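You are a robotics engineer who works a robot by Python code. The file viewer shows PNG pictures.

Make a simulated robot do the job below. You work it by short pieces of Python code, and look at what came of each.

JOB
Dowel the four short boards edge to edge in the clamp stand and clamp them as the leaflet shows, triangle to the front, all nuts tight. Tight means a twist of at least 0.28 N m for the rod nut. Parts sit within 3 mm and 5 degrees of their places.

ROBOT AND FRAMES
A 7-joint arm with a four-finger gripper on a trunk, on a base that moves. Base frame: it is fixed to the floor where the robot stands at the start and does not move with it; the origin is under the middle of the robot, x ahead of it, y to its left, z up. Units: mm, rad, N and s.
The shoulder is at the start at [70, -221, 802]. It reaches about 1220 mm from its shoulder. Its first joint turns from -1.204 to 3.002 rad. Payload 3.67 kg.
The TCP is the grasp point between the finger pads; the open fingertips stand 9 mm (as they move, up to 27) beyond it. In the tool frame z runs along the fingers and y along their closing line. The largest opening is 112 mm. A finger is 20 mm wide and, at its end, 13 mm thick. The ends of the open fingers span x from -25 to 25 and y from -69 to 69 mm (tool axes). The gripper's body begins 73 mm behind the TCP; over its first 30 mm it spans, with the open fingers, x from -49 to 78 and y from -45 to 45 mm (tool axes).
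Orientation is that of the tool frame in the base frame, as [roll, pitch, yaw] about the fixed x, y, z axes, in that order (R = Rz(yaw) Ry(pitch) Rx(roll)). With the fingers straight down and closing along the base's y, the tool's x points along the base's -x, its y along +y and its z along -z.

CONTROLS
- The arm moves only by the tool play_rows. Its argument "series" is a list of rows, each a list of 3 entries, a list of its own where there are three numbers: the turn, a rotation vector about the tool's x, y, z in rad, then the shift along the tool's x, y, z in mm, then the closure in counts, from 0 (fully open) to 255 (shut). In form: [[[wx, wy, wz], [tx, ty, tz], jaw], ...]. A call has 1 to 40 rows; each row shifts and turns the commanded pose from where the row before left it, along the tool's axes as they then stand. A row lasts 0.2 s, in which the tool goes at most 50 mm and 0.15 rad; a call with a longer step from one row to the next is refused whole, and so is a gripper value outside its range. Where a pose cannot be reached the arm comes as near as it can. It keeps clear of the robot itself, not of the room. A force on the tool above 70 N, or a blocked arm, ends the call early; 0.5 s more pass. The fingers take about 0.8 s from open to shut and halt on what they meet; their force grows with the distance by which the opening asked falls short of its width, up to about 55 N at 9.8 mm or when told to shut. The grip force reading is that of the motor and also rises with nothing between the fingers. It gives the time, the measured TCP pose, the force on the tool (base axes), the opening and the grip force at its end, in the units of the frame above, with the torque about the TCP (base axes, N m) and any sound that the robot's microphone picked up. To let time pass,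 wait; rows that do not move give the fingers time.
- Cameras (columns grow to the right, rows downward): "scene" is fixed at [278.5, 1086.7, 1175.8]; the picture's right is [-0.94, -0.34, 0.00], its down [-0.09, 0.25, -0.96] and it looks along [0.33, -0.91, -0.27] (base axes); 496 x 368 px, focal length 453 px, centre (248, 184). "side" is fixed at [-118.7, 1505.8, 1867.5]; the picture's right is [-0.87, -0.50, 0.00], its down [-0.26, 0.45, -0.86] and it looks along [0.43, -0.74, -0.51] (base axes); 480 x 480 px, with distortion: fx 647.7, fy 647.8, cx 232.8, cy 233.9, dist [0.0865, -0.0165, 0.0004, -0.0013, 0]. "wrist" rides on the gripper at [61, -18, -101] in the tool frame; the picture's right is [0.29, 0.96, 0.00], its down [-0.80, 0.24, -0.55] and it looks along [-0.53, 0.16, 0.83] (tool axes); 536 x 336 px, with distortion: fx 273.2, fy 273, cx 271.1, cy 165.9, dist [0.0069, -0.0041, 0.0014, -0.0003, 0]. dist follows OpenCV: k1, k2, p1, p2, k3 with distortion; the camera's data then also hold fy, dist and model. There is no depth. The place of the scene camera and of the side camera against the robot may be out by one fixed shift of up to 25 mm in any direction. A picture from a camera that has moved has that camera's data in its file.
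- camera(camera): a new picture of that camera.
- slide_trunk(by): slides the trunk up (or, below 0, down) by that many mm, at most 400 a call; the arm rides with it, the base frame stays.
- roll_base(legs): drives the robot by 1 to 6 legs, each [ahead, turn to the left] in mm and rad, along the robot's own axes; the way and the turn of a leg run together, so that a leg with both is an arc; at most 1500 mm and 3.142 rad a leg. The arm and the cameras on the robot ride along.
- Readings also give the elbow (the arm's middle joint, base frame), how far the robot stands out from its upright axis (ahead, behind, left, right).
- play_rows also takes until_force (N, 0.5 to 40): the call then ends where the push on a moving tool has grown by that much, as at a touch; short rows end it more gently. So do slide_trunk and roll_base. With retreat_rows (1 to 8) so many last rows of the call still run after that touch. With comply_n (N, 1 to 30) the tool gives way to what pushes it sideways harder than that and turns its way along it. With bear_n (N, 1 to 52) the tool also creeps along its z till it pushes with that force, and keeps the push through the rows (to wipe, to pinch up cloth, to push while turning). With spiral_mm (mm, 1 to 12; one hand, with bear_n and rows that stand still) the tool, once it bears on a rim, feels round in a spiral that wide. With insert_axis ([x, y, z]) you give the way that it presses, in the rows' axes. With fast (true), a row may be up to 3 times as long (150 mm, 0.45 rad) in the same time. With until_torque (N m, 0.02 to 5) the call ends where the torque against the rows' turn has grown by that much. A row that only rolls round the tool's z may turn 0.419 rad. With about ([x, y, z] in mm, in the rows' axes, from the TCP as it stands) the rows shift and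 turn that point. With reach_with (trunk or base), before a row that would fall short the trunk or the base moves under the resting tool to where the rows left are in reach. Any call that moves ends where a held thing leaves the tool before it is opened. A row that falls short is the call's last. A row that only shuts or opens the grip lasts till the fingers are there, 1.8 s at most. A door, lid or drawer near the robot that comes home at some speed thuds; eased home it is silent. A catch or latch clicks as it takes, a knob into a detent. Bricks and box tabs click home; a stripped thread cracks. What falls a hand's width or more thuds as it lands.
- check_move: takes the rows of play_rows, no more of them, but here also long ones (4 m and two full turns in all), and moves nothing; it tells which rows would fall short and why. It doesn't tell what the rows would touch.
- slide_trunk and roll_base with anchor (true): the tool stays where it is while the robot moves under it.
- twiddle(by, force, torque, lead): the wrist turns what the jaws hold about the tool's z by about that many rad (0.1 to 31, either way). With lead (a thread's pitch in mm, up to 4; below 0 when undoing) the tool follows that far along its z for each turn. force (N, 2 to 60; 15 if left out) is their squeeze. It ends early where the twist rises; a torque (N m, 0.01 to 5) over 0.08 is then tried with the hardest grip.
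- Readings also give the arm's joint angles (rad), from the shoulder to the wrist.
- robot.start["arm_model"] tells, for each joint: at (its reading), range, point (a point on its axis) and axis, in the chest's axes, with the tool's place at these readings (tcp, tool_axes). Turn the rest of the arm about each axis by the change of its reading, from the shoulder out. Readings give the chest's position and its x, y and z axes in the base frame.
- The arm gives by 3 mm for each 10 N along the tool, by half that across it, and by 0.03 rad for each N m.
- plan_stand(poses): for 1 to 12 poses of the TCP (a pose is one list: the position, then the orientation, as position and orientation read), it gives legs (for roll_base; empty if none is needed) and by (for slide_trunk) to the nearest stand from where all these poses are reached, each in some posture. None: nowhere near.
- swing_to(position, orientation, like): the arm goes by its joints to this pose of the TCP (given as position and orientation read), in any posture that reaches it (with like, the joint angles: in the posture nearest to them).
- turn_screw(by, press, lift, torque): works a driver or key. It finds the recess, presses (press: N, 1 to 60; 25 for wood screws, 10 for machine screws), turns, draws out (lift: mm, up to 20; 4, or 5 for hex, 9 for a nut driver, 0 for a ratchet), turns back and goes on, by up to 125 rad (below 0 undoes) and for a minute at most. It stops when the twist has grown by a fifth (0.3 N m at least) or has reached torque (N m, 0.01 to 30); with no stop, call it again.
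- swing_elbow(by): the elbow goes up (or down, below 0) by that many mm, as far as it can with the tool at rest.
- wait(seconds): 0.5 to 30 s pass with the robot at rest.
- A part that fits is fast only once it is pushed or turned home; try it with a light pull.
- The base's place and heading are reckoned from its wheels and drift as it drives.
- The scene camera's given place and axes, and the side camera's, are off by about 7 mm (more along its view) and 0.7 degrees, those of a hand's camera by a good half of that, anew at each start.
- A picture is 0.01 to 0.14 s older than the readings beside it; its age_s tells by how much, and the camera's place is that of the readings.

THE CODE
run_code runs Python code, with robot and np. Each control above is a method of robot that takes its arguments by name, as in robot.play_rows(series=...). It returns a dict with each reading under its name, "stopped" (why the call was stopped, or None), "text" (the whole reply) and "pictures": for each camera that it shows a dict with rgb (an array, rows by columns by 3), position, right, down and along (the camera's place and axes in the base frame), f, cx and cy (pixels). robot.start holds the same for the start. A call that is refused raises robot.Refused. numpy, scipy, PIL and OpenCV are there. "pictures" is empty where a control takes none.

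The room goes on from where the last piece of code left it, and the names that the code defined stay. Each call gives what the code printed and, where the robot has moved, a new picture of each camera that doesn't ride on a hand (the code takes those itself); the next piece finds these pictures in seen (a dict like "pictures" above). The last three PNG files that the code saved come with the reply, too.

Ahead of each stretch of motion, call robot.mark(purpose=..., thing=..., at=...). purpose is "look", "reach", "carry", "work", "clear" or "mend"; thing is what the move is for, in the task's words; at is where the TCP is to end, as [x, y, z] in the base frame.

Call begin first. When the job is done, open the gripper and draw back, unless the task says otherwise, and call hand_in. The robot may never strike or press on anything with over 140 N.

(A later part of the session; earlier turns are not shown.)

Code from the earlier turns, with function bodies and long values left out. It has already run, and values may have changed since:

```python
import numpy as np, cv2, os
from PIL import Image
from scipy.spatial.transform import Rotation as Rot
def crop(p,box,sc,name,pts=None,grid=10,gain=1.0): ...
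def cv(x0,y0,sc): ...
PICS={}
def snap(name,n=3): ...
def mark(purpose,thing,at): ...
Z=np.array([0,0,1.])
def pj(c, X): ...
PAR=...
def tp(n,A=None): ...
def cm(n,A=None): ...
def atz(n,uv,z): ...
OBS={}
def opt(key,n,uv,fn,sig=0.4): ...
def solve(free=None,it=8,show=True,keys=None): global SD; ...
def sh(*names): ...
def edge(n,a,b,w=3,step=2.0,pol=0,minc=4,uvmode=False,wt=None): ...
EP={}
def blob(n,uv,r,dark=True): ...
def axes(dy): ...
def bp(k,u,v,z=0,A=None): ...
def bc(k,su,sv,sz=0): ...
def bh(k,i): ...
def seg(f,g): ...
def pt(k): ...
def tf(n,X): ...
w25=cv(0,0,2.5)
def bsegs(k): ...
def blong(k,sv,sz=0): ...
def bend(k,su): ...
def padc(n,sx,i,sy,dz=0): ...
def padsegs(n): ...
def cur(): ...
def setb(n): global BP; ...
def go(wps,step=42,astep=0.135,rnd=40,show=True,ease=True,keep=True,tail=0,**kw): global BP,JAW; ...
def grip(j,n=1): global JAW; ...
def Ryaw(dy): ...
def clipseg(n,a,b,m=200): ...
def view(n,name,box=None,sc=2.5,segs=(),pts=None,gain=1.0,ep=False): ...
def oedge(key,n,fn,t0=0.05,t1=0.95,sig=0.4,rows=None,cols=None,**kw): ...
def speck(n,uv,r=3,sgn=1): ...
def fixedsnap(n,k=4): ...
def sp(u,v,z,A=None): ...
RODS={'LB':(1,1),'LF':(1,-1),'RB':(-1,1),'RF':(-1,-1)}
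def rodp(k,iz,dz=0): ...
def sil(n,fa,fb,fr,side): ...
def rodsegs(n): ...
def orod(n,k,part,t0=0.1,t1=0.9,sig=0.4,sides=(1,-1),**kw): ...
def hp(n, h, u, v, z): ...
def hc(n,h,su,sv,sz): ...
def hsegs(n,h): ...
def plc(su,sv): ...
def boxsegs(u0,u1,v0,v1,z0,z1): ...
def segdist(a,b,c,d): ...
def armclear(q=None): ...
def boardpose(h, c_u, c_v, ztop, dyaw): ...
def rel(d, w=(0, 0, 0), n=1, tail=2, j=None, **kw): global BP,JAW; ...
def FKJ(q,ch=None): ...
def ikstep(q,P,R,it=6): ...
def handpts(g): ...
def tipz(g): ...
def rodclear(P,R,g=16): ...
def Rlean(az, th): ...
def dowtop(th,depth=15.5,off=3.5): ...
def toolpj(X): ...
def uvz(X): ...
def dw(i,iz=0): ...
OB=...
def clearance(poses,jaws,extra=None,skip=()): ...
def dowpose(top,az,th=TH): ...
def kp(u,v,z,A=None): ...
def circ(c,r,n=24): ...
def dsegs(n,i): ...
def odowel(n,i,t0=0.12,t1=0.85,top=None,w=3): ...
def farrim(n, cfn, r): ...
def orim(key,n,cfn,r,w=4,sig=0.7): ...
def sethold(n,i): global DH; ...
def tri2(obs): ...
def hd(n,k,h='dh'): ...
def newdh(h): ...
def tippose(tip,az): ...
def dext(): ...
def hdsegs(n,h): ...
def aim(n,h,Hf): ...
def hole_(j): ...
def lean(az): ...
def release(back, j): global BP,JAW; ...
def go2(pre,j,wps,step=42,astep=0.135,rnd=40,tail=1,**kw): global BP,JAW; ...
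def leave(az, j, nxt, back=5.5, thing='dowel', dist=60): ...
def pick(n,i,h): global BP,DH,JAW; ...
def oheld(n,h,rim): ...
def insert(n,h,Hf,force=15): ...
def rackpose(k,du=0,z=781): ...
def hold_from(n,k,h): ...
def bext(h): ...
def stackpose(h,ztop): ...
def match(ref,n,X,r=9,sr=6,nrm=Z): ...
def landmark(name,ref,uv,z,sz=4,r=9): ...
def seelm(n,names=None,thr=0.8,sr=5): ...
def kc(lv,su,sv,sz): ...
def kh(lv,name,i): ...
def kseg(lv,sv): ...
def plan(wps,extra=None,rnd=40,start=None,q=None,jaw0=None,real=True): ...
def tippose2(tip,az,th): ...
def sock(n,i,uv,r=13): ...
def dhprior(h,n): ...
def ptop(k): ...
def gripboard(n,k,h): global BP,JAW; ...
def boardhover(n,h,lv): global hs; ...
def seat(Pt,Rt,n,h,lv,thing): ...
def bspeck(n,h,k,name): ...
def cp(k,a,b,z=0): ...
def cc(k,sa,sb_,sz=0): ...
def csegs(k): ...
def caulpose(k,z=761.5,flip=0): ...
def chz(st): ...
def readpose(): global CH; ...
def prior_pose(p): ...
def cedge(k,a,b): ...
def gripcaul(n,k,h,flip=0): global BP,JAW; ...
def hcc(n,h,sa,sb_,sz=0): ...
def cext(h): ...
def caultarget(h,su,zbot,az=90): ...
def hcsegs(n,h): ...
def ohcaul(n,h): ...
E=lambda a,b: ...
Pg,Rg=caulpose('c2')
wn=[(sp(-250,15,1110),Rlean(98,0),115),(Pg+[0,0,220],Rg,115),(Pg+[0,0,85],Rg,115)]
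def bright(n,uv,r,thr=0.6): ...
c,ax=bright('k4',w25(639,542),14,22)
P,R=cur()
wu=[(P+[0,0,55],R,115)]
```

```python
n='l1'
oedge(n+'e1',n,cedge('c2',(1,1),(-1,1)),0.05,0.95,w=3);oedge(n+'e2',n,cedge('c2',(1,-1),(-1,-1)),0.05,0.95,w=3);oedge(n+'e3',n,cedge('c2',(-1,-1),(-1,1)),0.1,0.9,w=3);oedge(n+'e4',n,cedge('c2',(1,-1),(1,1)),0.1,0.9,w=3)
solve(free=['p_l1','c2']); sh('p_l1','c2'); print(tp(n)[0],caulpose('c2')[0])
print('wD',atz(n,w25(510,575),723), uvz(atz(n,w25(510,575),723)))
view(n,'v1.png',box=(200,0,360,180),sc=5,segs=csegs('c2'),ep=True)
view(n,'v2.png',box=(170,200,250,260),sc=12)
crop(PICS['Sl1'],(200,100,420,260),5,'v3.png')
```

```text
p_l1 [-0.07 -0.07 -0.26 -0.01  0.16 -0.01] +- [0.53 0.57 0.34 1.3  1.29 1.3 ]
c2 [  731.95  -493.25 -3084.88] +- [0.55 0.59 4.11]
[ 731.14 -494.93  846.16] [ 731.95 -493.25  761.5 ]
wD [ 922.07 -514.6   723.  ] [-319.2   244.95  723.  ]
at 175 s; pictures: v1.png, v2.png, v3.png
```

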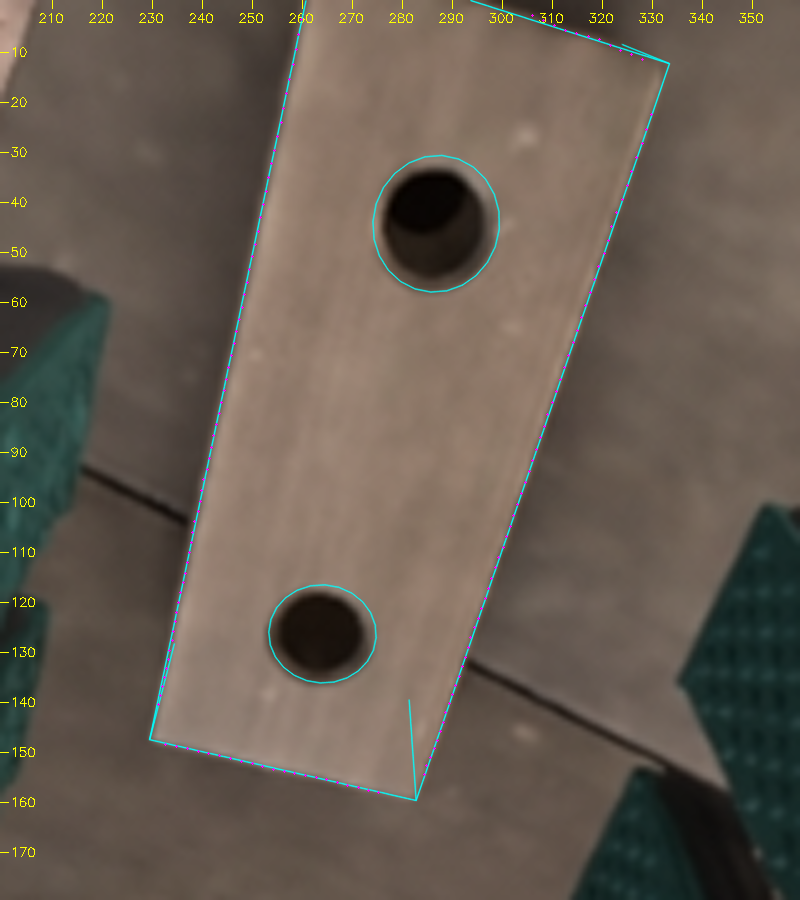

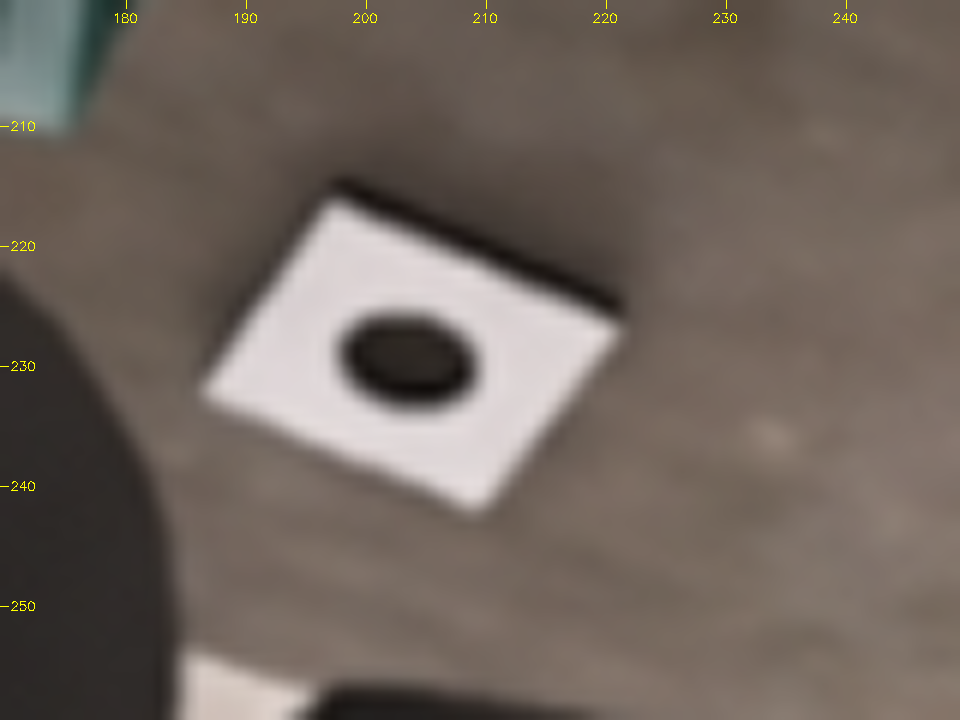

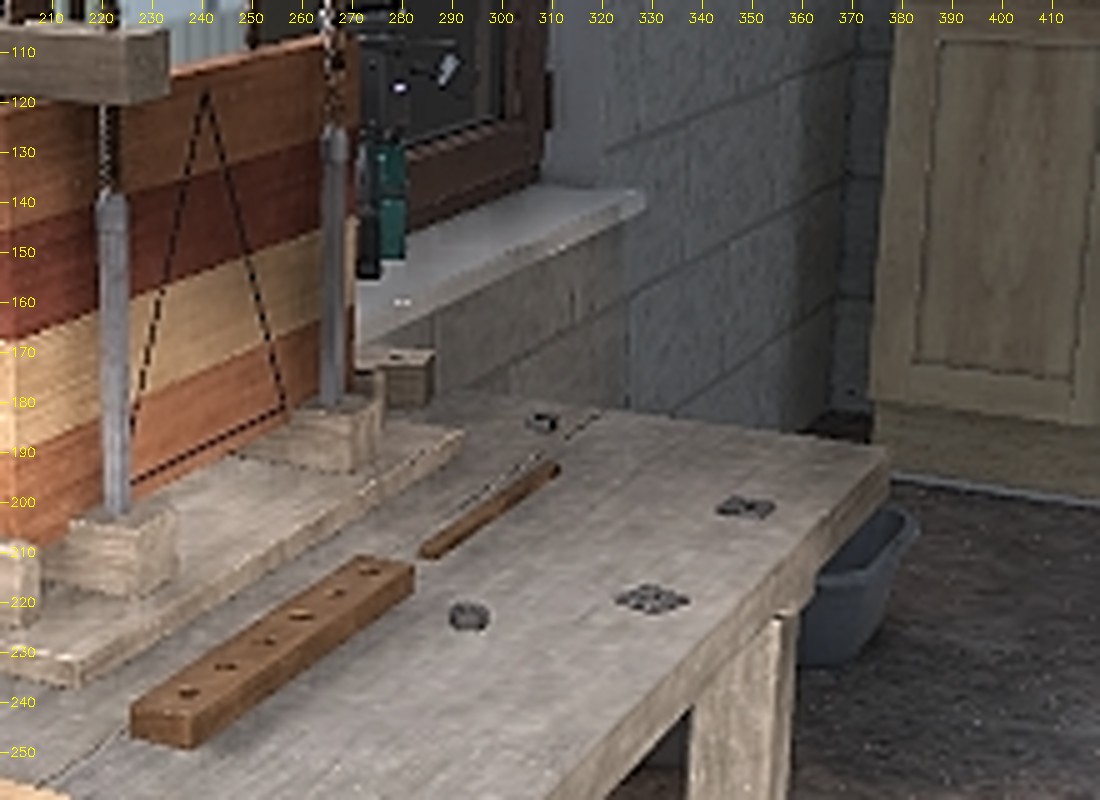

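```python
setb('l1'); P,R=caulpose('c2',PAR['cd'][0]+6.5)
mark('reach','caul',P)
go([(P+Z*30,R,120),(P,R,124)],step=30,tail=1)
snap('l2'); n='l2'
view(n,'v1.png',segs=csegs('c2'))
print(list(EP['k2'].keys()), [ (k,pj(cm('k2'),np.zeros(3)).shape, EP['k2'][k][[0,-1]].round()) for k in EP['k2']])
```

```text
t 176.2 P [732.6, -492.1, 760.3] O [-3.139, 0.006, -3.075] F [0.3, 0.3, 0.7] M [0.03, 0.02, -0.02] open 57.5 0.5 
  q [1.738, 1.169, 1.204, 1.693, 1.606, 1.347, -2.698] elb [303.6, -686.2, 1086.4] chest 1059.0 stop None ["joints allow a turn about the tool's z of: [5.585, -0.175]"]
  err [ 0.82  1.56 -0.88] [-1.95 -6.51  9.1 ] rows 5
['k2e1', 'k2e1b', 'k2e2', 'k2e3', 'k2e4'] [('k2e1', (1, 2), array([[373.,  51.],
       [347., 105.]])), ('k2e1b', (1, 2), array([[302., 198.],
       [285., 234.]])), ('k2e2', (1, 2), array([[251.,  26.],
       [207., 208.]])), ('k2e3', (1, 2), array([[239., 229.],
       [274., 237.]])), ('k2e4', (1, 2), array([[319.,  12.],
       [373.,  34.]]))]
at 176 s; pictures: scene, side, v1.png
```

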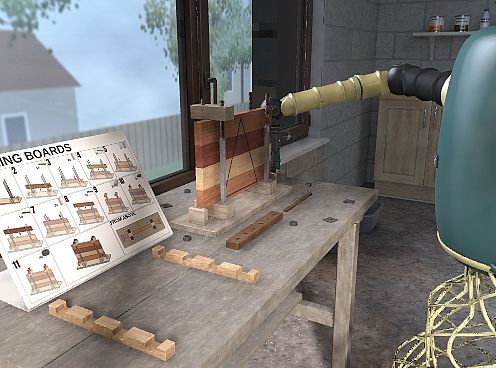

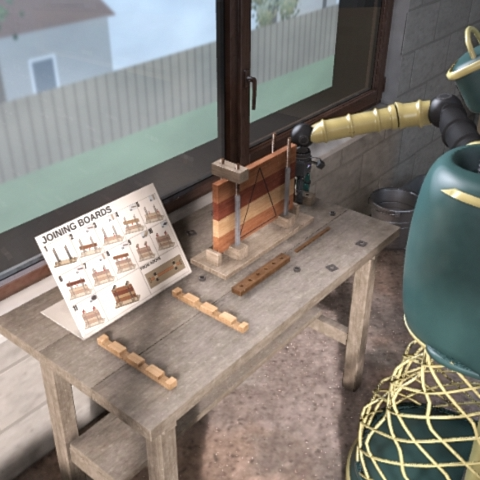

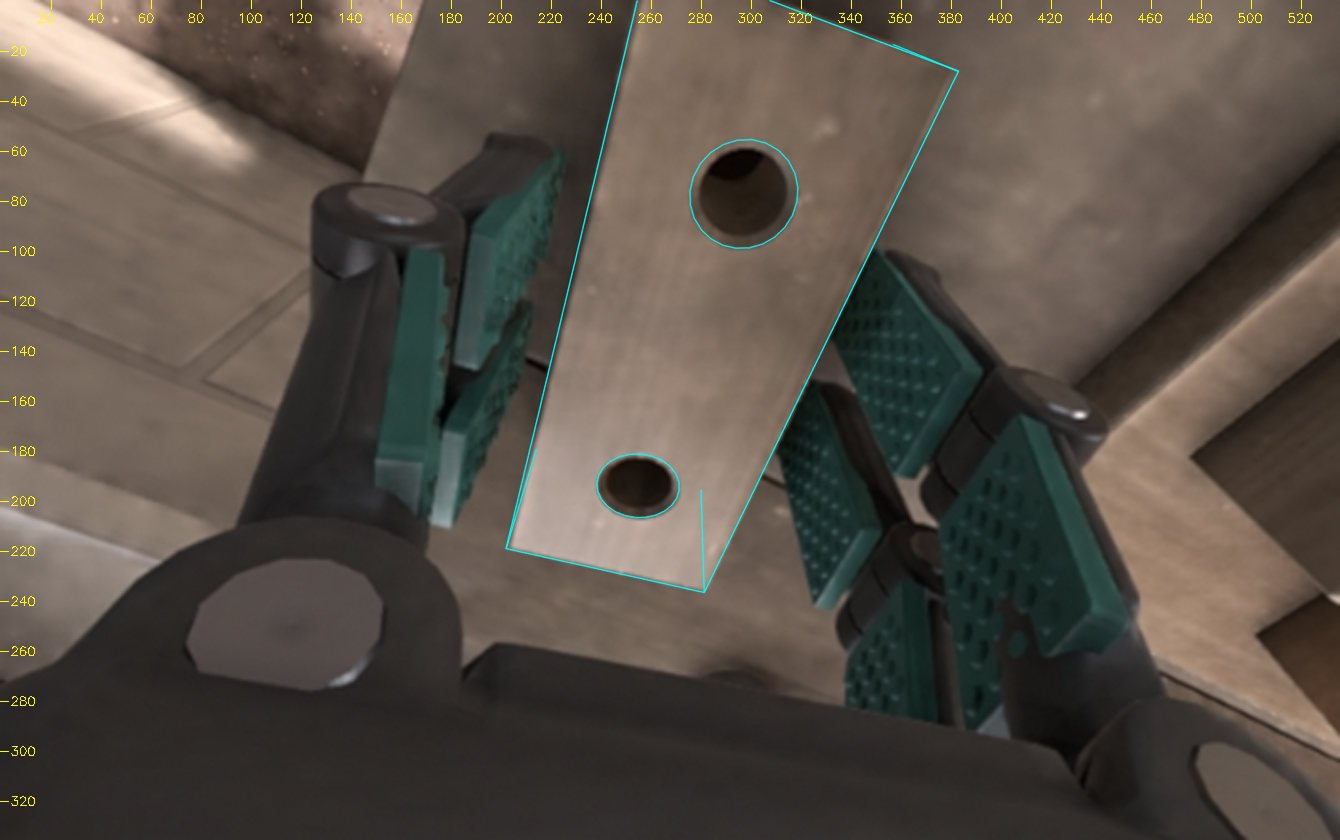

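```python
n='l2'
oedge(n+'e1',n,cedge('c2',(1,1),(-1,1)),0.04,0.2,w=3);oedge(n+'e1b',n,cedge('c2',(1,1),(-1,1)),0.75,0.97,w=3);oedge(n+'e2',n,cedge('c2',(1,-1),(-1,-1)),0.05,0.95,w=3);oedge(n+'e3',n,cedge('c2',(-1,-1),(-1,1)),0.1,0.9,w=3);oedge(n+'e4',n,cedge('c2',(1,-1),(1,1)),0.45,0.95,w=3)
solve(free=['p_l1','p_l2','c2']); sh('p_l2','c2'); print(tp(n)[0],caulpose('c2')[0])
P,R=tp(n); print(R.T@(cp('c2',0,0)(PAR)-P), Rot.from_matrix(R.T@caulpose('c2')[1]).as_rotvec()*1e3)
view(n,'v1.png',box=(190,0,400,250),sc=4,segs=csegs('c2'),ep=True)
```

```text
p_l2 [ 0.11 -0.16  0.55  0.24  1.   -0.27] +- [0.41 0.42 0.16 1.29 1.26 1.25]
c2 [  731.86  -493.08 -3082.11] +- [0.41 0.42 1.98]
[ 733.15 -492.68  761.29] [ 731.86 -493.08  761.5 ]
[ 1.34 -0.3   6.08] [-1.84  5.4   5.45]
at 176 s; pictures: v1.png
```

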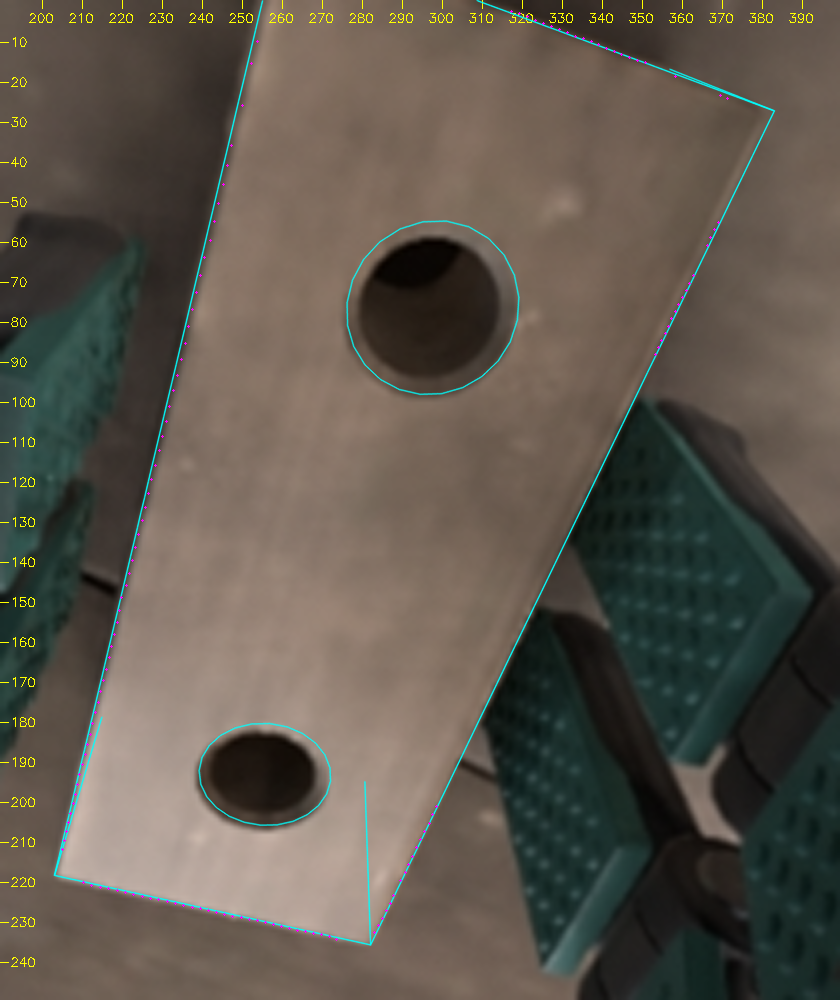

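```python
gripcaul('l2','c2','hc2')
P0,R0=cur(); Pt,Rt=caultarget('hc2',-1,1068)
print(Pt,uvz(P0),uvz(Pt))
wps=[(P0+Z*120,R0),(sp(-290,40,1090),Rt),(sp(-220,15,Pt[2]+14),Rt),(Pt+Z*10,Rt),(Pt,Rt)]
plan(wps,extra=cext('hc2'))
```

```text
caul in tool [ 1.34 -0.3   6.08] [-1.84  5.4   5.45]
t 177.5 P [732.6, -491.8, 760.4] O [-3.141, 0.006, -3.078] F [-0.2, -0.3, 0.1] M [0.03, 0.03, -0.03] open 44.7 54.3 
  q [1.738, 1.169, 1.204, 1.693, 1.607, 1.347, -2.698] elb [303.6, -686.2, 1086.4] chest 1059.0 stop None ['mean force: [-0.1, -0.3, 0.08]', "joints allow a turn about the tool's z of: [5.585, -0.175]"]
[ 716.56 -284.3  1109.59] [-331.67   55.17  761.29] [-129.69    1.31 1109.59]
clear {'table': (15.8, 0), 'RB': (12.1, 33), 'RF': (11.8, 33)} of 34
arm 203 margins [0.85 1.31 1.16 0.78 0.93 0.19 0.29] end [ 2.1   0.91  1.4   1.74  1.92  1.76 -2.13]
every row is in reach
at 178 s; pictures: scene, side
```

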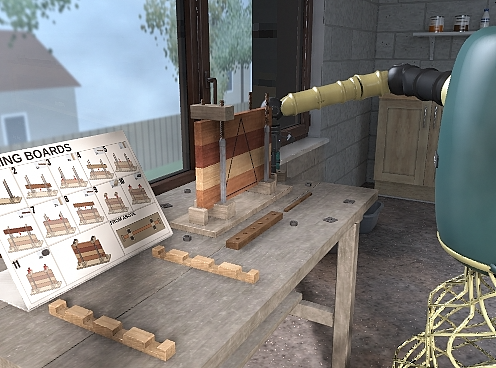

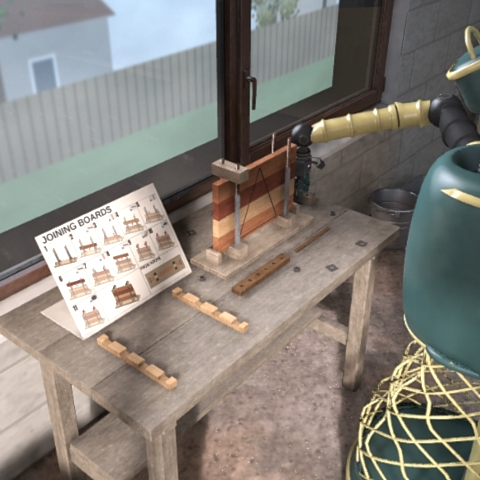

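```python
mark('carry','caul',caultarget('hc2',-1,1007.3)[0])
go(wps,tail=1)
snap('l3'); fixedsnap('l3'); n='l3'
view(n,'v1.png',segs=hcsegs(n,'hc2')+[kseg(3,1)(PAR),kseg(3,-1)(PAR)]+rodsegs(n))
print([ (k,EP['k3'][k][[0,-1]].round()) for k in EP['k3']], [(k,OBS[k][:2]) for k in OBS if k.startswith('k3')])
```

```text
t 180.9 P [714.5, -282.9, 1109.7] O [3.138, 0.005, 2.962] F [0.1, 0.1, -1.2] M [-0.01, 0.03, -0.02] open 44.7 54.8 
  q [2.086, 0.906, 1.414, 1.74, 1.922, 1.759, -2.119] elb [373.8, -608.5, 1227.2] chest 1060.2 stop None ["joints allow a turn about the tool's z of: [5.76, -0.873]"]
  err [-1.62  2.35  0.48] [ 2.96 -0.85  1.55] rows 16
[('k3h1', array([[371.,  46.],
       [350.,  92.]])), ('k3h1b', array([[298., 202.],
       [283., 232.]])), ('k3h2', array([[227., 123.],
       [205., 215.]])), ('k3h3', array([[212., 222.],
       [275., 237.]])), ('k3h4', array([[315.,  10.],
       [362.,  27.]])), ('k3e1', array([[159.,  68.],
       [  6.,  24.]])), ('k3e2', array([[203.,  48.],
       [101.,  17.]]))] [('k3h1', ('l', 'k3')), ('k3h1b', ('l', 'k3')), ('k3h2', ('l', 'k3')), ('k3h3', ('l', 'k3')), ('k3h4', ('l', 'k3')), ('k3e1', ('l', 'k3')), ('k3e2', ('l', 'k3')), ('k3S1', ('l', 'Sk3')), ('k3S2', ('l', 'Sk3'))]
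at 181 s; pictures: scene, side, v1.png
```

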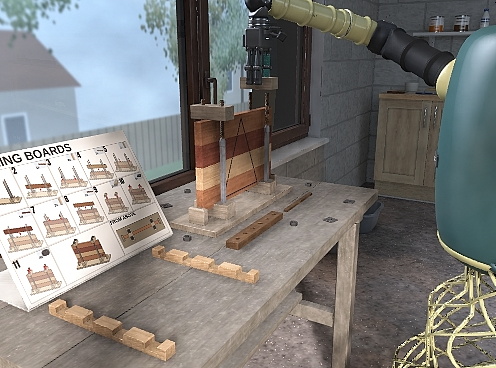

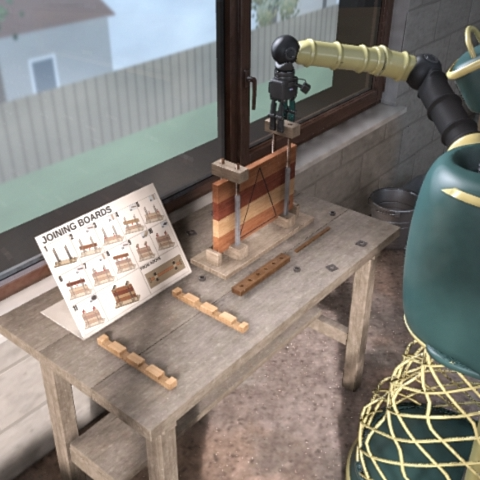

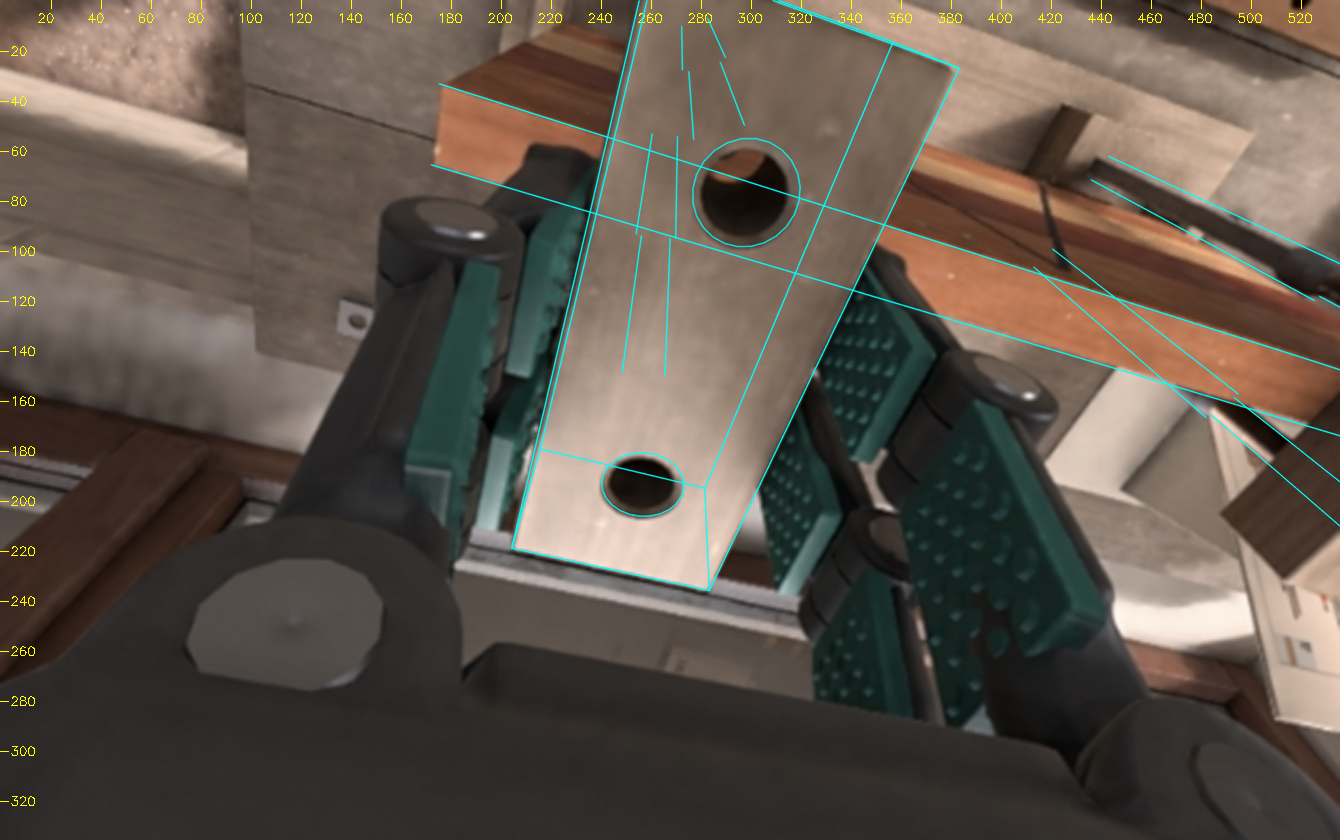

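```python
n='l3'
ohcaul(n,'hc2')
oedge(n+'e1',n,kseg(3,1),0.02,0.98,cols=(176,200),w=4); oedge(n+'e1b',n,kseg(3,1),0.02,0.98,cols=(390,530),w=4)
oedge(n+'e2',n,kseg(3,-1),0.02,0.98,cols=(179,240),w=4); oedge(n+'e2b',n,kseg(3,-1),0.02,0.98,cols=(360,530),w=4)
oedge(n+'e3',n,seg(kc(3,-1,1,0),kc(3,-1,-1,0)),0.1,0.9,w=4)
solve(free=['p_l3','hc2']); sh('p_l3','hc2')
P,R=tp(n); Pt,Rt=caultarget('hc2',-1,1068); print(P,Pt,uvz(P)-uvz(Pt),Rot.from_matrix(R@Rt.T).as_rotvec()*1e3)
view(n,'v1.png',box=(150,0,536,250),sc=3.4,segs=hcsegs(n,'hc2')+[kseg(3,1)(PAR),kseg(3,-1)(PAR),seg(kc(3,-1,1,0),kc(3,-1,-1,0))(PAR)]+rodsegs(n),ep=True)
view('Sl3','v2.png',box=(225,55,295,130),sc=11,segs=hcsegs(n,'hc2')+rodsegs('Sl3'))
view('Dl3','v3.png',box=(250,100,320,180),sc=11,segs=hcsegs(n,'hc2')+rodsegs('Dl3'))
```

```text
hole [-0.05  2.16] (33.54364776611328, 39.04787063598633)
hole [-0.68  2.83] (24.403757095336914, 30.921358108520508)
p_l3 [-0.04 -0.74  0.39  0.08 -0.09 -1.64] +- [0.19 0.25 0.53 1.23 1.27 0.75]
hc2 [ 1.33  0.04  6.22  1.04  1.38 -0.29] +- [0.07 0.08 0.2  2.93 3.23 1.77]
[ 715.49 -283.28 1110.19] [ 716.56 -284.35 1109.73] [ 0.86 -1.25  0.46] [ 1.24 -4.57  0.05]
at 181 s; pictures: v1.png, v2.png, v3.png
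```

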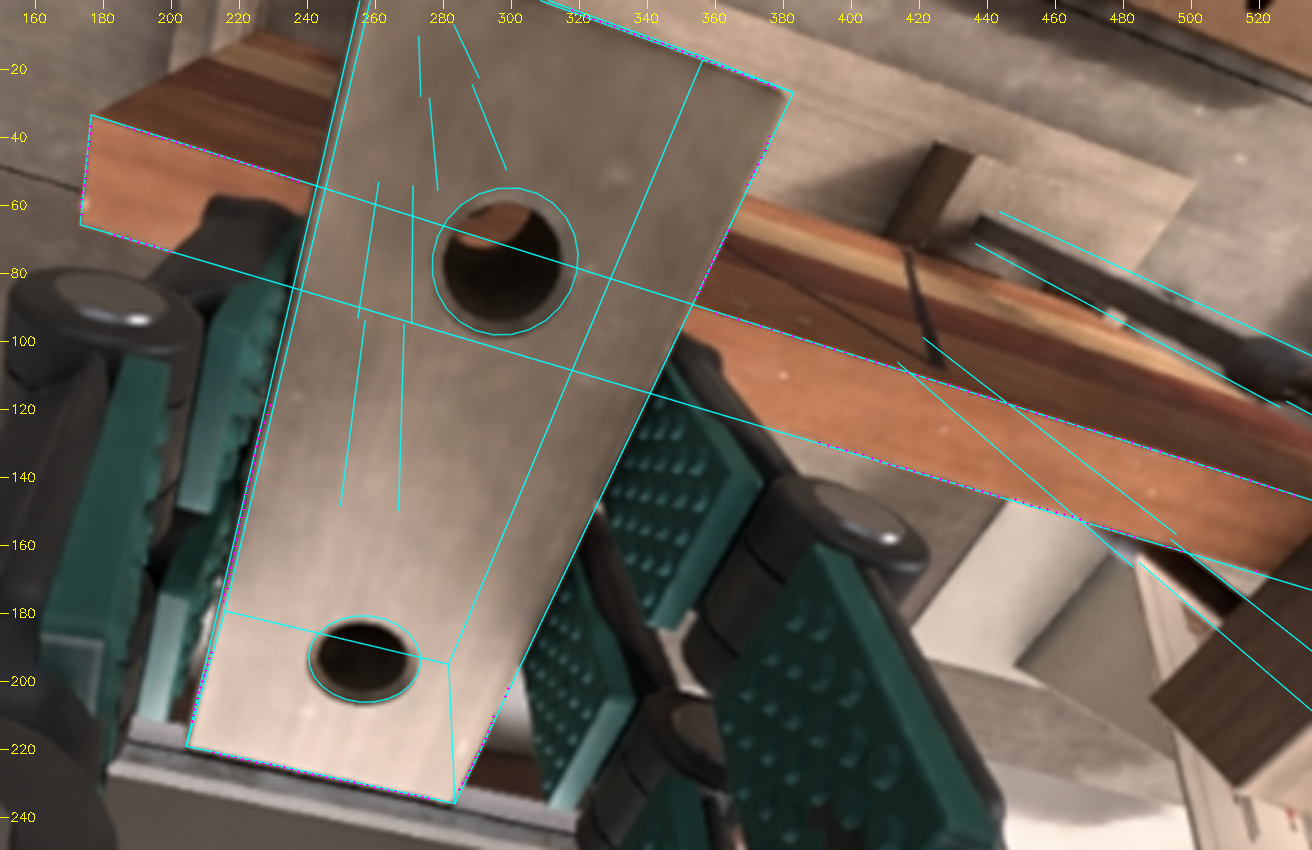

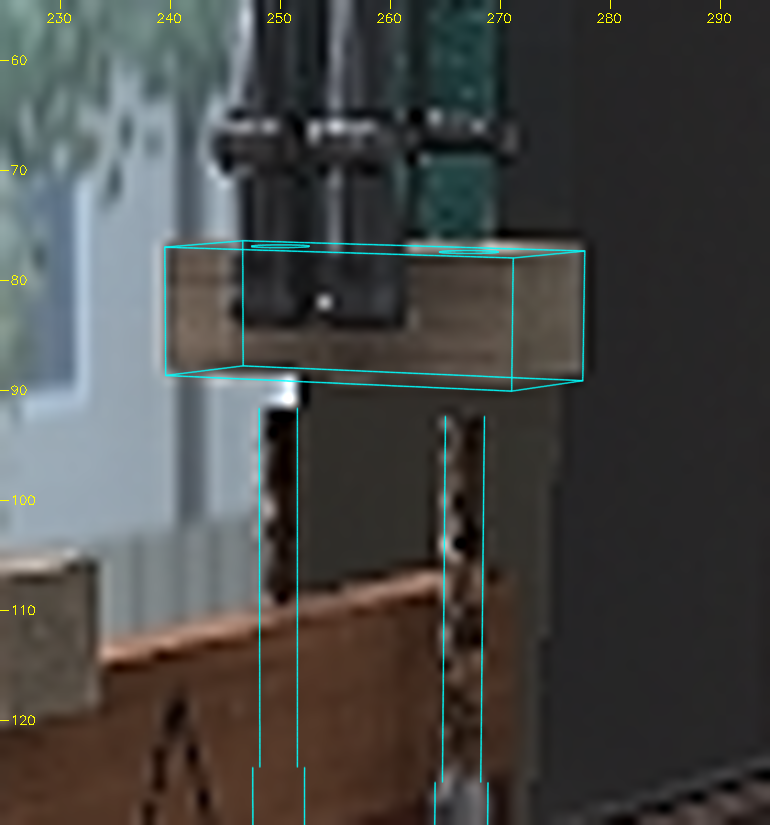

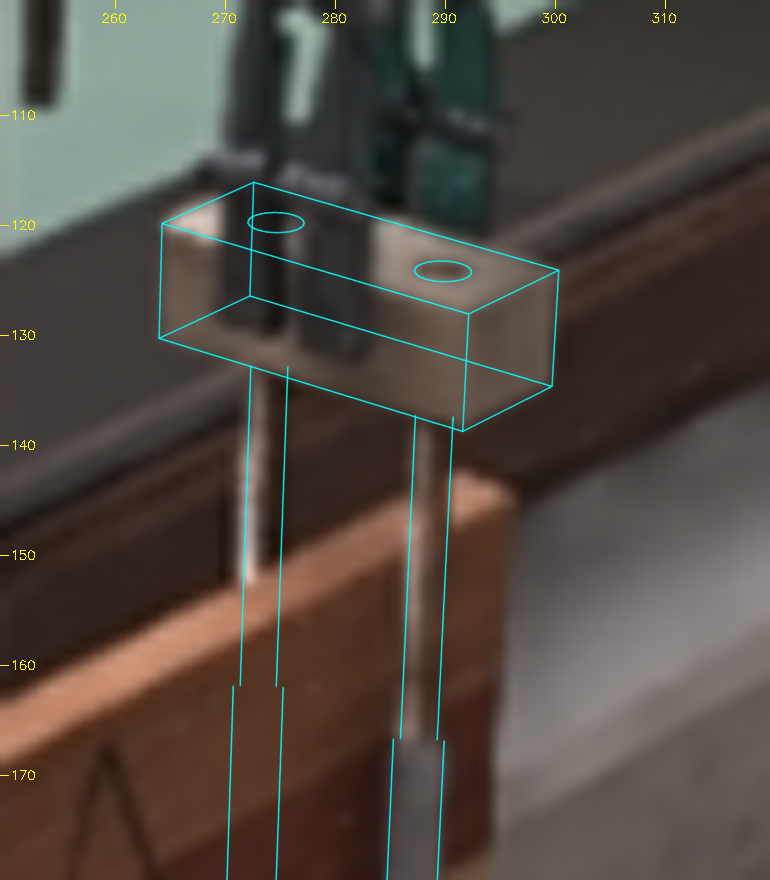

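```python
setb('l3'); zt=PAR['sb'][3]+3*PAR['bH'][0]
Pa,Rt=caultarget('hc2',-1,1063); Pe,_=caultarget('hc2',-1,zt-1.0)
r=go([(Pa,Rt),(Pe,Rt)],step=4.5,rnd=0,until_force=8)
print(uvz(readpose()[0]),uvz(Pe))
snap('l4'); n='l4'
view(n,'v1.png',segs=hcsegs(n,'hc2')+[kseg(3,1)(PAR),kseg(3,-1)(PAR)]+rodsegs(n))
```

```text
t 184.3 P [716.7, -283.9, 1049.8] O [-3.141, 0.0, 2.963] F [-0.4, -0.6, 3.1] M [-0.02, -0.05, 0.01] open 44.7 54.0 
  q [2.033, 0.932, 1.374, 1.791, 1.874, 1.686, -2.112] elb [373.7, -614.5, 1205.0] chest 1060.3 stop None ["joints allow a turn about the tool's z of: [5.236, -0.873]"]
  err [0.31 0.38 1.23] [-2.03  1.37  1.92] rows 16
[-129.31    1.55 1049.26] [-129.74    1.32 1048.03]
at 184 s; pictures: scene, side, v1.png
```

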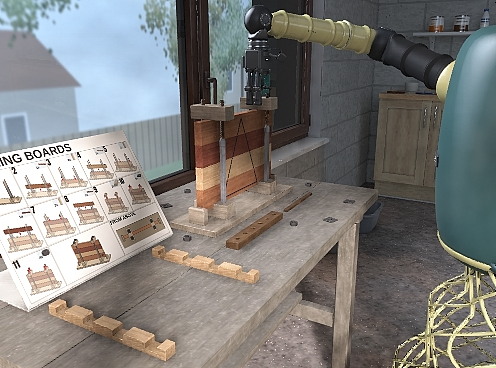

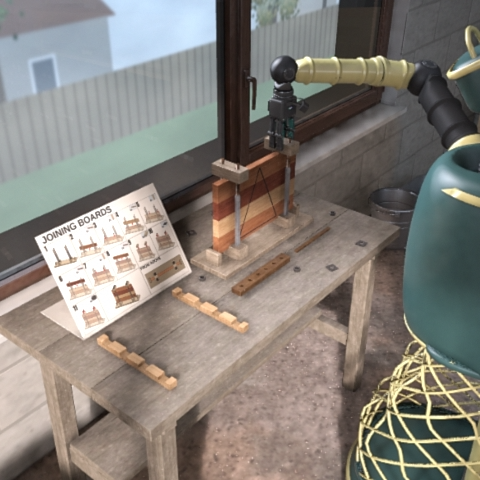

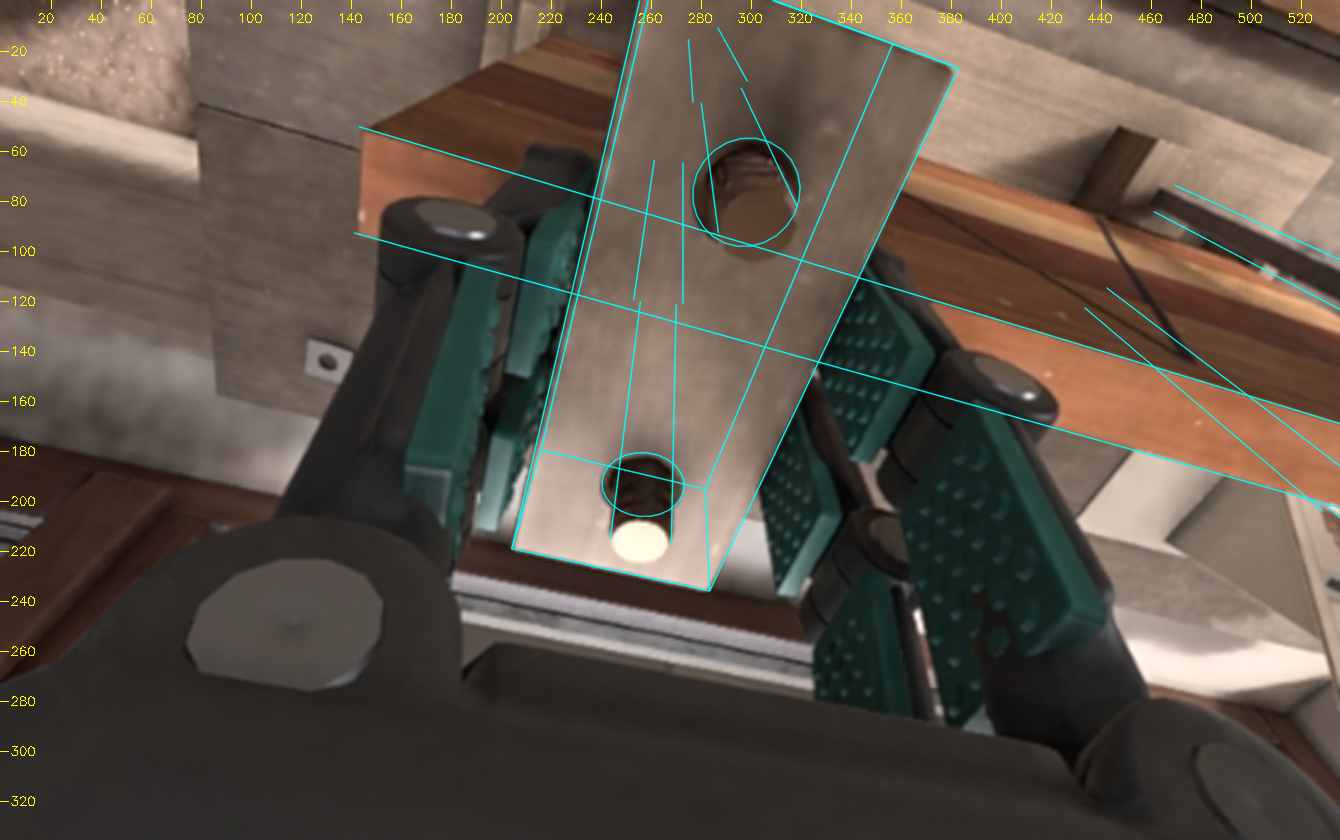

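```python
n='l4'
oedge(n+'e1b',n,kseg(3,1),0.02,0.98,cols=(425,530),w=4)
oedge(n+'e2',n,kseg(3,-1),0.02,0.98,cols=(149,230),w=4); oedge(n+'e2b',n,kseg(3,-1),0.02,0.98,cols=(360,530),w=4)
oedge(n+'e3',n,seg(kc(3,-1,1,0),kc(3,-1,-1,0)),0.15,0.9,w=4)
c,ax=bright(n,(255.5,216),16,45); print(c,ax,pj(cm(n),rodp('RB',2)(PAR)))
solve(free=['p_l4']); sh('p_l4')
print(uvz(atz(n,c,PAR['rod'][2])),PAR['rod'],PAR['rr'], uvz(hp(n,'hc2',0,0,0)(PAR)))
view(n,'v1.png',box=(260,45,340,125),sc=10,gain=1.6,segs=circ(rodp('RF',2)(PAR),4.3))
view(n,'v2.png',box=(215,165,295,245),sc=10,gain=1.0,segs=circ(rodp('RB',2)(PAR),4.3))
view('k4','v3.png',box=(215,45,340,245),sc=5,gain=1.3,segs=circ(rodp('LB',2)(PAR),4.3)+circ(rodp('LF',2)(PAR),4.3))
```

```text
[255.69 220.42] (np.float64(32.833333333333336), np.float64(23.833333333333332)) [[255.82 216.39]]
p_l4 [-0.52 -0.61  0.46  0.54 -0.09 -1.73] +- [0.16 0.25 0.5  1.23 1.29 0.81]
[-129.75   32.47 1058.93] [ 129.69   30.   1058.93  955.92  777.41] [5.47 7.56] [-130.69    0.03 1043.1 ]
at 184 s; pictures: v1.png, v2.png, v3.png
```

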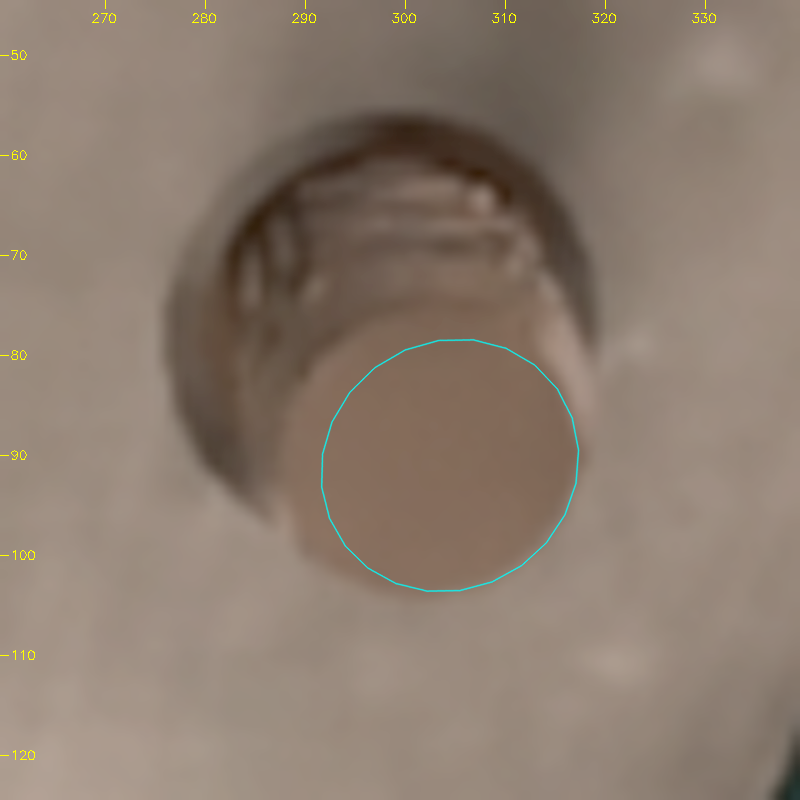

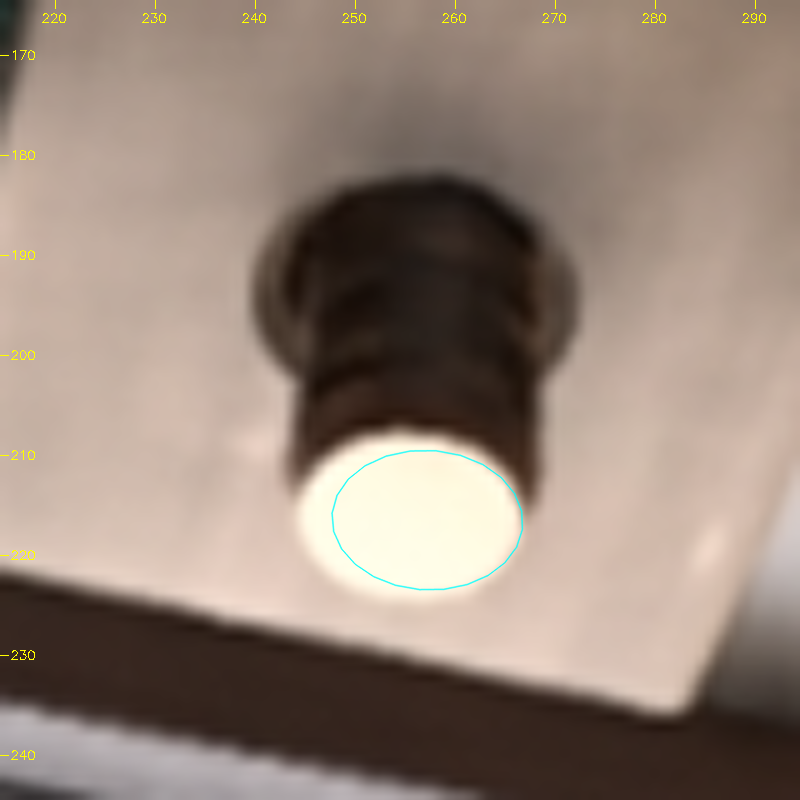

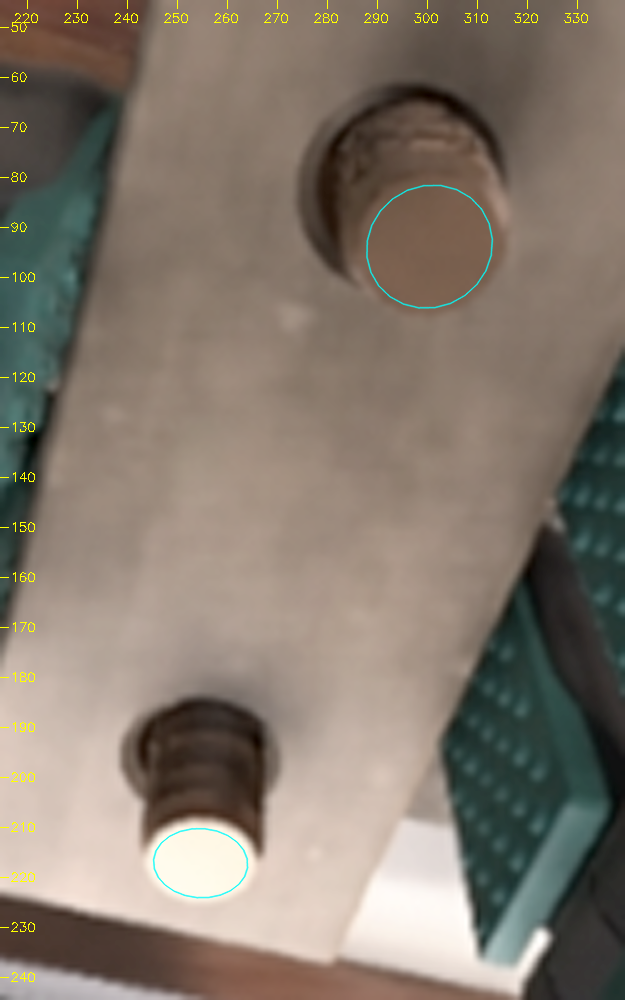

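```python
c=cv(170,200,12)
X=atz('l1',[c(330,197),c(627,320),c(481,515),c(198,393)],723.5); print(X, np.linalg.norm(X-np.roll(X,1,0),axis=1), X.mean(0))
H=atz('l1',[c(338,352),c(481,368),c(400,311),c(418,412)],723.5); print(np.linalg.norm(H[0]-H[1]),np.linalg.norm(H[2]-H[3]))
print(atz('l1',c(342,176),720), atz('l1',c(342,176),719))
# closest views of rods
L=[]
for n,p in PICS.items():
    if p.get('name')!='wrist': continue
    try: C=cm(n)
    except Exception as e: continue
    for k in RODS:
        X=rodp(k,2,-20)(PAR); d=X-C[0]; u=pj(C,X)[0]
        if (C[1]@d)[2]>0 and 0<u[0]<536 and 0<u[1]<300: L.append((round(np.linalg.norm(d)),n,k,u.round().tolist(),round(np.degrees(np.arctan2(-d[2],np.hypot(d[0],d[1]))))))
for l in sorted(L)[:25]: print(l)
L=[]
for n,p in PICS.items():
    if p.get('name')!='wrist': continue
    C=cm(n)
    for k in ['nutA','nutB','nutC','wA','wB','wC']:
        X=PAR[k]; d=X-C[0]; u=pj(C,X)[0]
        if (C[1]@d)[2]>0 and 0<u[0]<536 and 0<u[1]<290: L.append((k,round(np.linalg.norm(d)),n,u.round().tolist()))
for k in ['nutA','nutB','nutC','wA','wB','wC']: print(sorted(l for l in L if l[0]==k)[:6])
```

```text
[[ 902.5  -525.37  723.5 ]
 [ 909.52 -495.91  723.5 ]
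 [ 940.51 -503.7   723.5 ]
 [ 931.97 -532.98  723.5 ]] [30.44 30.29 31.95 30.5 ] [ 921.12 -514.49  723.5 ]
13.543982816874435 13.631668990862764
[ 903.08 -524.94  720.  ] [ 904.08 -524.99  719.  ]
(114, 'l4', 'RF', [300.0, 75.0], 74)
(116, 'k4', 'LF', [296.0, 78.0], 74)
(127, 'i2', 'RF', [163.0, 193.0], -3)
(130, 'i3', 'RF', [144.0, 252.0], -14)
(138, 'h2', 'LF', [346.0, 232.0], -2)
(140, 'l4', 'RB', [259.0, 189.0], 52)
(142, 'k4', 'LB', [257.0, 190.0], 52)
(143, 'h3', 'LF', [337.0, 289.0], -13)
(166, 'i2', 'RB', [252.0, 210.0], -2)
(167, 'h2', 'LB', [250.0, 207.0], -2)
(168, 'i3', 'RB', [241.0, 252.0], -11)
(172, 'h3', 'LB', [242.0, 251.0], -11)
(173, 'k3', 'LF', [286.0, 54.0], 79)
(174, 'l3', 'RF', [287.0, 47.0], 79)
(192, 'k3', 'LB', [259.0, 141.0], 62)
(192, 'l3', 'RB', [259.0, 135.0], 63)
(203, 'e2', 'RB', [393.0, 155.0], -19)
(232, 'a6', 'LF', [364.0, 138.0], 57)
(264, 'a6', 'LB', [429.0, 157.0], 48)
(265, 'a7', 'RF', [201.0, 209.0], 45)
(269, 'a7', 'RB', [263.0, 223.0], 44)
(403, 'b4', 'RF', [7.0, 264.0], -18)
(409, 'f2', 'LF', [409.0, 291.0], -9)
(414, 'b6', 'RF', [1.0, 293.0], -22)
(416, 'b4', 'RB', [75.0, 264.0], -17)
[('nutA', 211, 'k2', [217.0, 243.0]), ('nutA', 274, 'k1', [233.0, 173.0]), ('nutA', 536, 'a6', [204.0, 67.0]), ('nutA', 590, 'a1', [93.0, 193.0]), ('nutA', 632, 'W0', [68.0, 82.0]), ('nutA', 674, 'a5', [196.0, 248.0])]
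[('nutB', 333, 'a10', [494.0, 205.0]), ('nutB', 343, 'a9', [481.0, 191.0]), ('nutB', 372, 'd5', [455.0, 172.0]), ('nutB', 375, 'c3', [395.0, 96.0]), ('nutB', 379, 'b0', [452.0, 160.0]), ('nutB', 387, 'c2', [396.0, 77.0])]
[('nutC', 263, 'i1', [328.0, 130.0]), ('nutC', 281, 'h1', [304.0, 130.0]), ('nutC', 298, 'f1', [335.0, 141.0]), ('nutC', 319, 'e1', [370.0, 152.0]), ('nutC', 374, 'd1', [239.0, 225.0]), ('nutC', 392, 'j1', [291.0, 233.0])]
[('wA', 285, 'k2', [104.0, 279.0]), ('wA', 335, 'k1', [146.0, 207.0]), ('wA', 397, 'f3', [415.0, 116.0]), ('wA', 409, 'f2', [526.0, 56.0]), ('wA', 583, 'a6', [158.0, 97.0]), ('wA', 642, 'W0', [19.0, 15.0])]
[('wB', 473, 'd4', [2.0, 161.0]), ('wB', 485, 'a8', [15.0, 153.0]), ('wB', 495, 'g5', [26.0, 146.0]), ('wB', 510, 'g4', [36.0, 138.0]), ('wB', 534, 'j5', [51.0, 129.0]), ('wB', 559, 'j4', [63.0, 120.0])]
[('wC', 351, 'b0', [531.0, 9.0]), ('wC', 361, 'd4', [516.0, 16.0]), ('wC', 364, 'b6', [364.0, 85.0]), ('wC', 365, 'b5', [364.0, 85.0]), ('wC', 378, 'a8', [501.0, 12.0]), ('wC', 379, 'b4', [367.0, 64.0])]
at 184 s; pictures: none, as the robot has not moved
```

```python
def rodstrip(n,k,z0=1000,z1=1064,w=10,res=12):
    C=cm(n); A=rodp(k,2)(PAR); d=A-C[0]; d[2]=0; d/=np.linalg.norm(d); e=np.cross(d,Z)
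    zz=np.arange(z1,z0,-1/res); ss=np.arange(-w,w,1/res); S,ZZ=np.meshgrid(ss,zz)
    X=np.array([A[0],A[1],0])+S.reshape(-1,1)*e+ZZ.reshape(-1,1)*Z; q=pj(C,X).astype(np.float32).reshape(*S.shape,2)
    im=cv2.remap(PICS[n]['rgb'],q[...,0],q[...,1],cv2.INTER_CUBIC); im=(255*(im/255.)**0.7).astype(np.uint8)
    for z in range(z0,z1,5):
        y=int((z1-z)*res); cv2.line(im,(0,y),(12,y),(255,255,0),1); cv2.putText(im,str(z),(14,y+4),0,0.4,(255,255,0),1)
    for s in(-6,-5,5,6): cv2.line(im,(int((s+w)*res),0),(int((s+w)*res),25),(0,255,255),1)
    return im,zz,ss
ims=[rodstrip(*a)[0] for a in[('i2','RF'),('i3','RF'),('h2','LF'),('h3','LF'),('h2','LB')]]
Image.fromarray(np.hstack(ims)).save('v1.png')
for a in[('i2','RF'),('h2','LF'),('i3','RF'),('h3','LF')]:
    im,zz,ss=rodstrip(*a,z0=1015,z1=1052); g=im.astype(float).mean(2)[:,np.abs(ss)<6.5]; g=g-g.mean(0); ps=np.arange(1.1,3.2,0.025)
    pw=[(np.abs((g*np.hanning(len(zz))[:,None]*np.exp(2j*np.pi*zz/p)[:,None]).sum(0))**2).mean()**.5 for p in ps]; i=np.argsort(pw)[::-1][:4]; print(a,ps[i].round(3),np.array(pw)[i].round())
crop(PICS['k2'],(195,222,245,265),16,'v2.png',gain=1.5)
```

```text
('i2', 'RF') [1.77 1.8  2.5  1.75] [241. 239. 236. 235.]
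('h2', 'LF') [3.17 3.15 2.73 2.7 ] [509. 497. 493. 490.]
('i3', 'RF') [2.5  2.52 2.48 2.55] [251. 250. 249. 245.]
('h3', 'LF') [3.17 3.15 3.12 3.1 ] [478. 476. 474. 471.]
at 184 s; pictures: v1.png, v2.png
```

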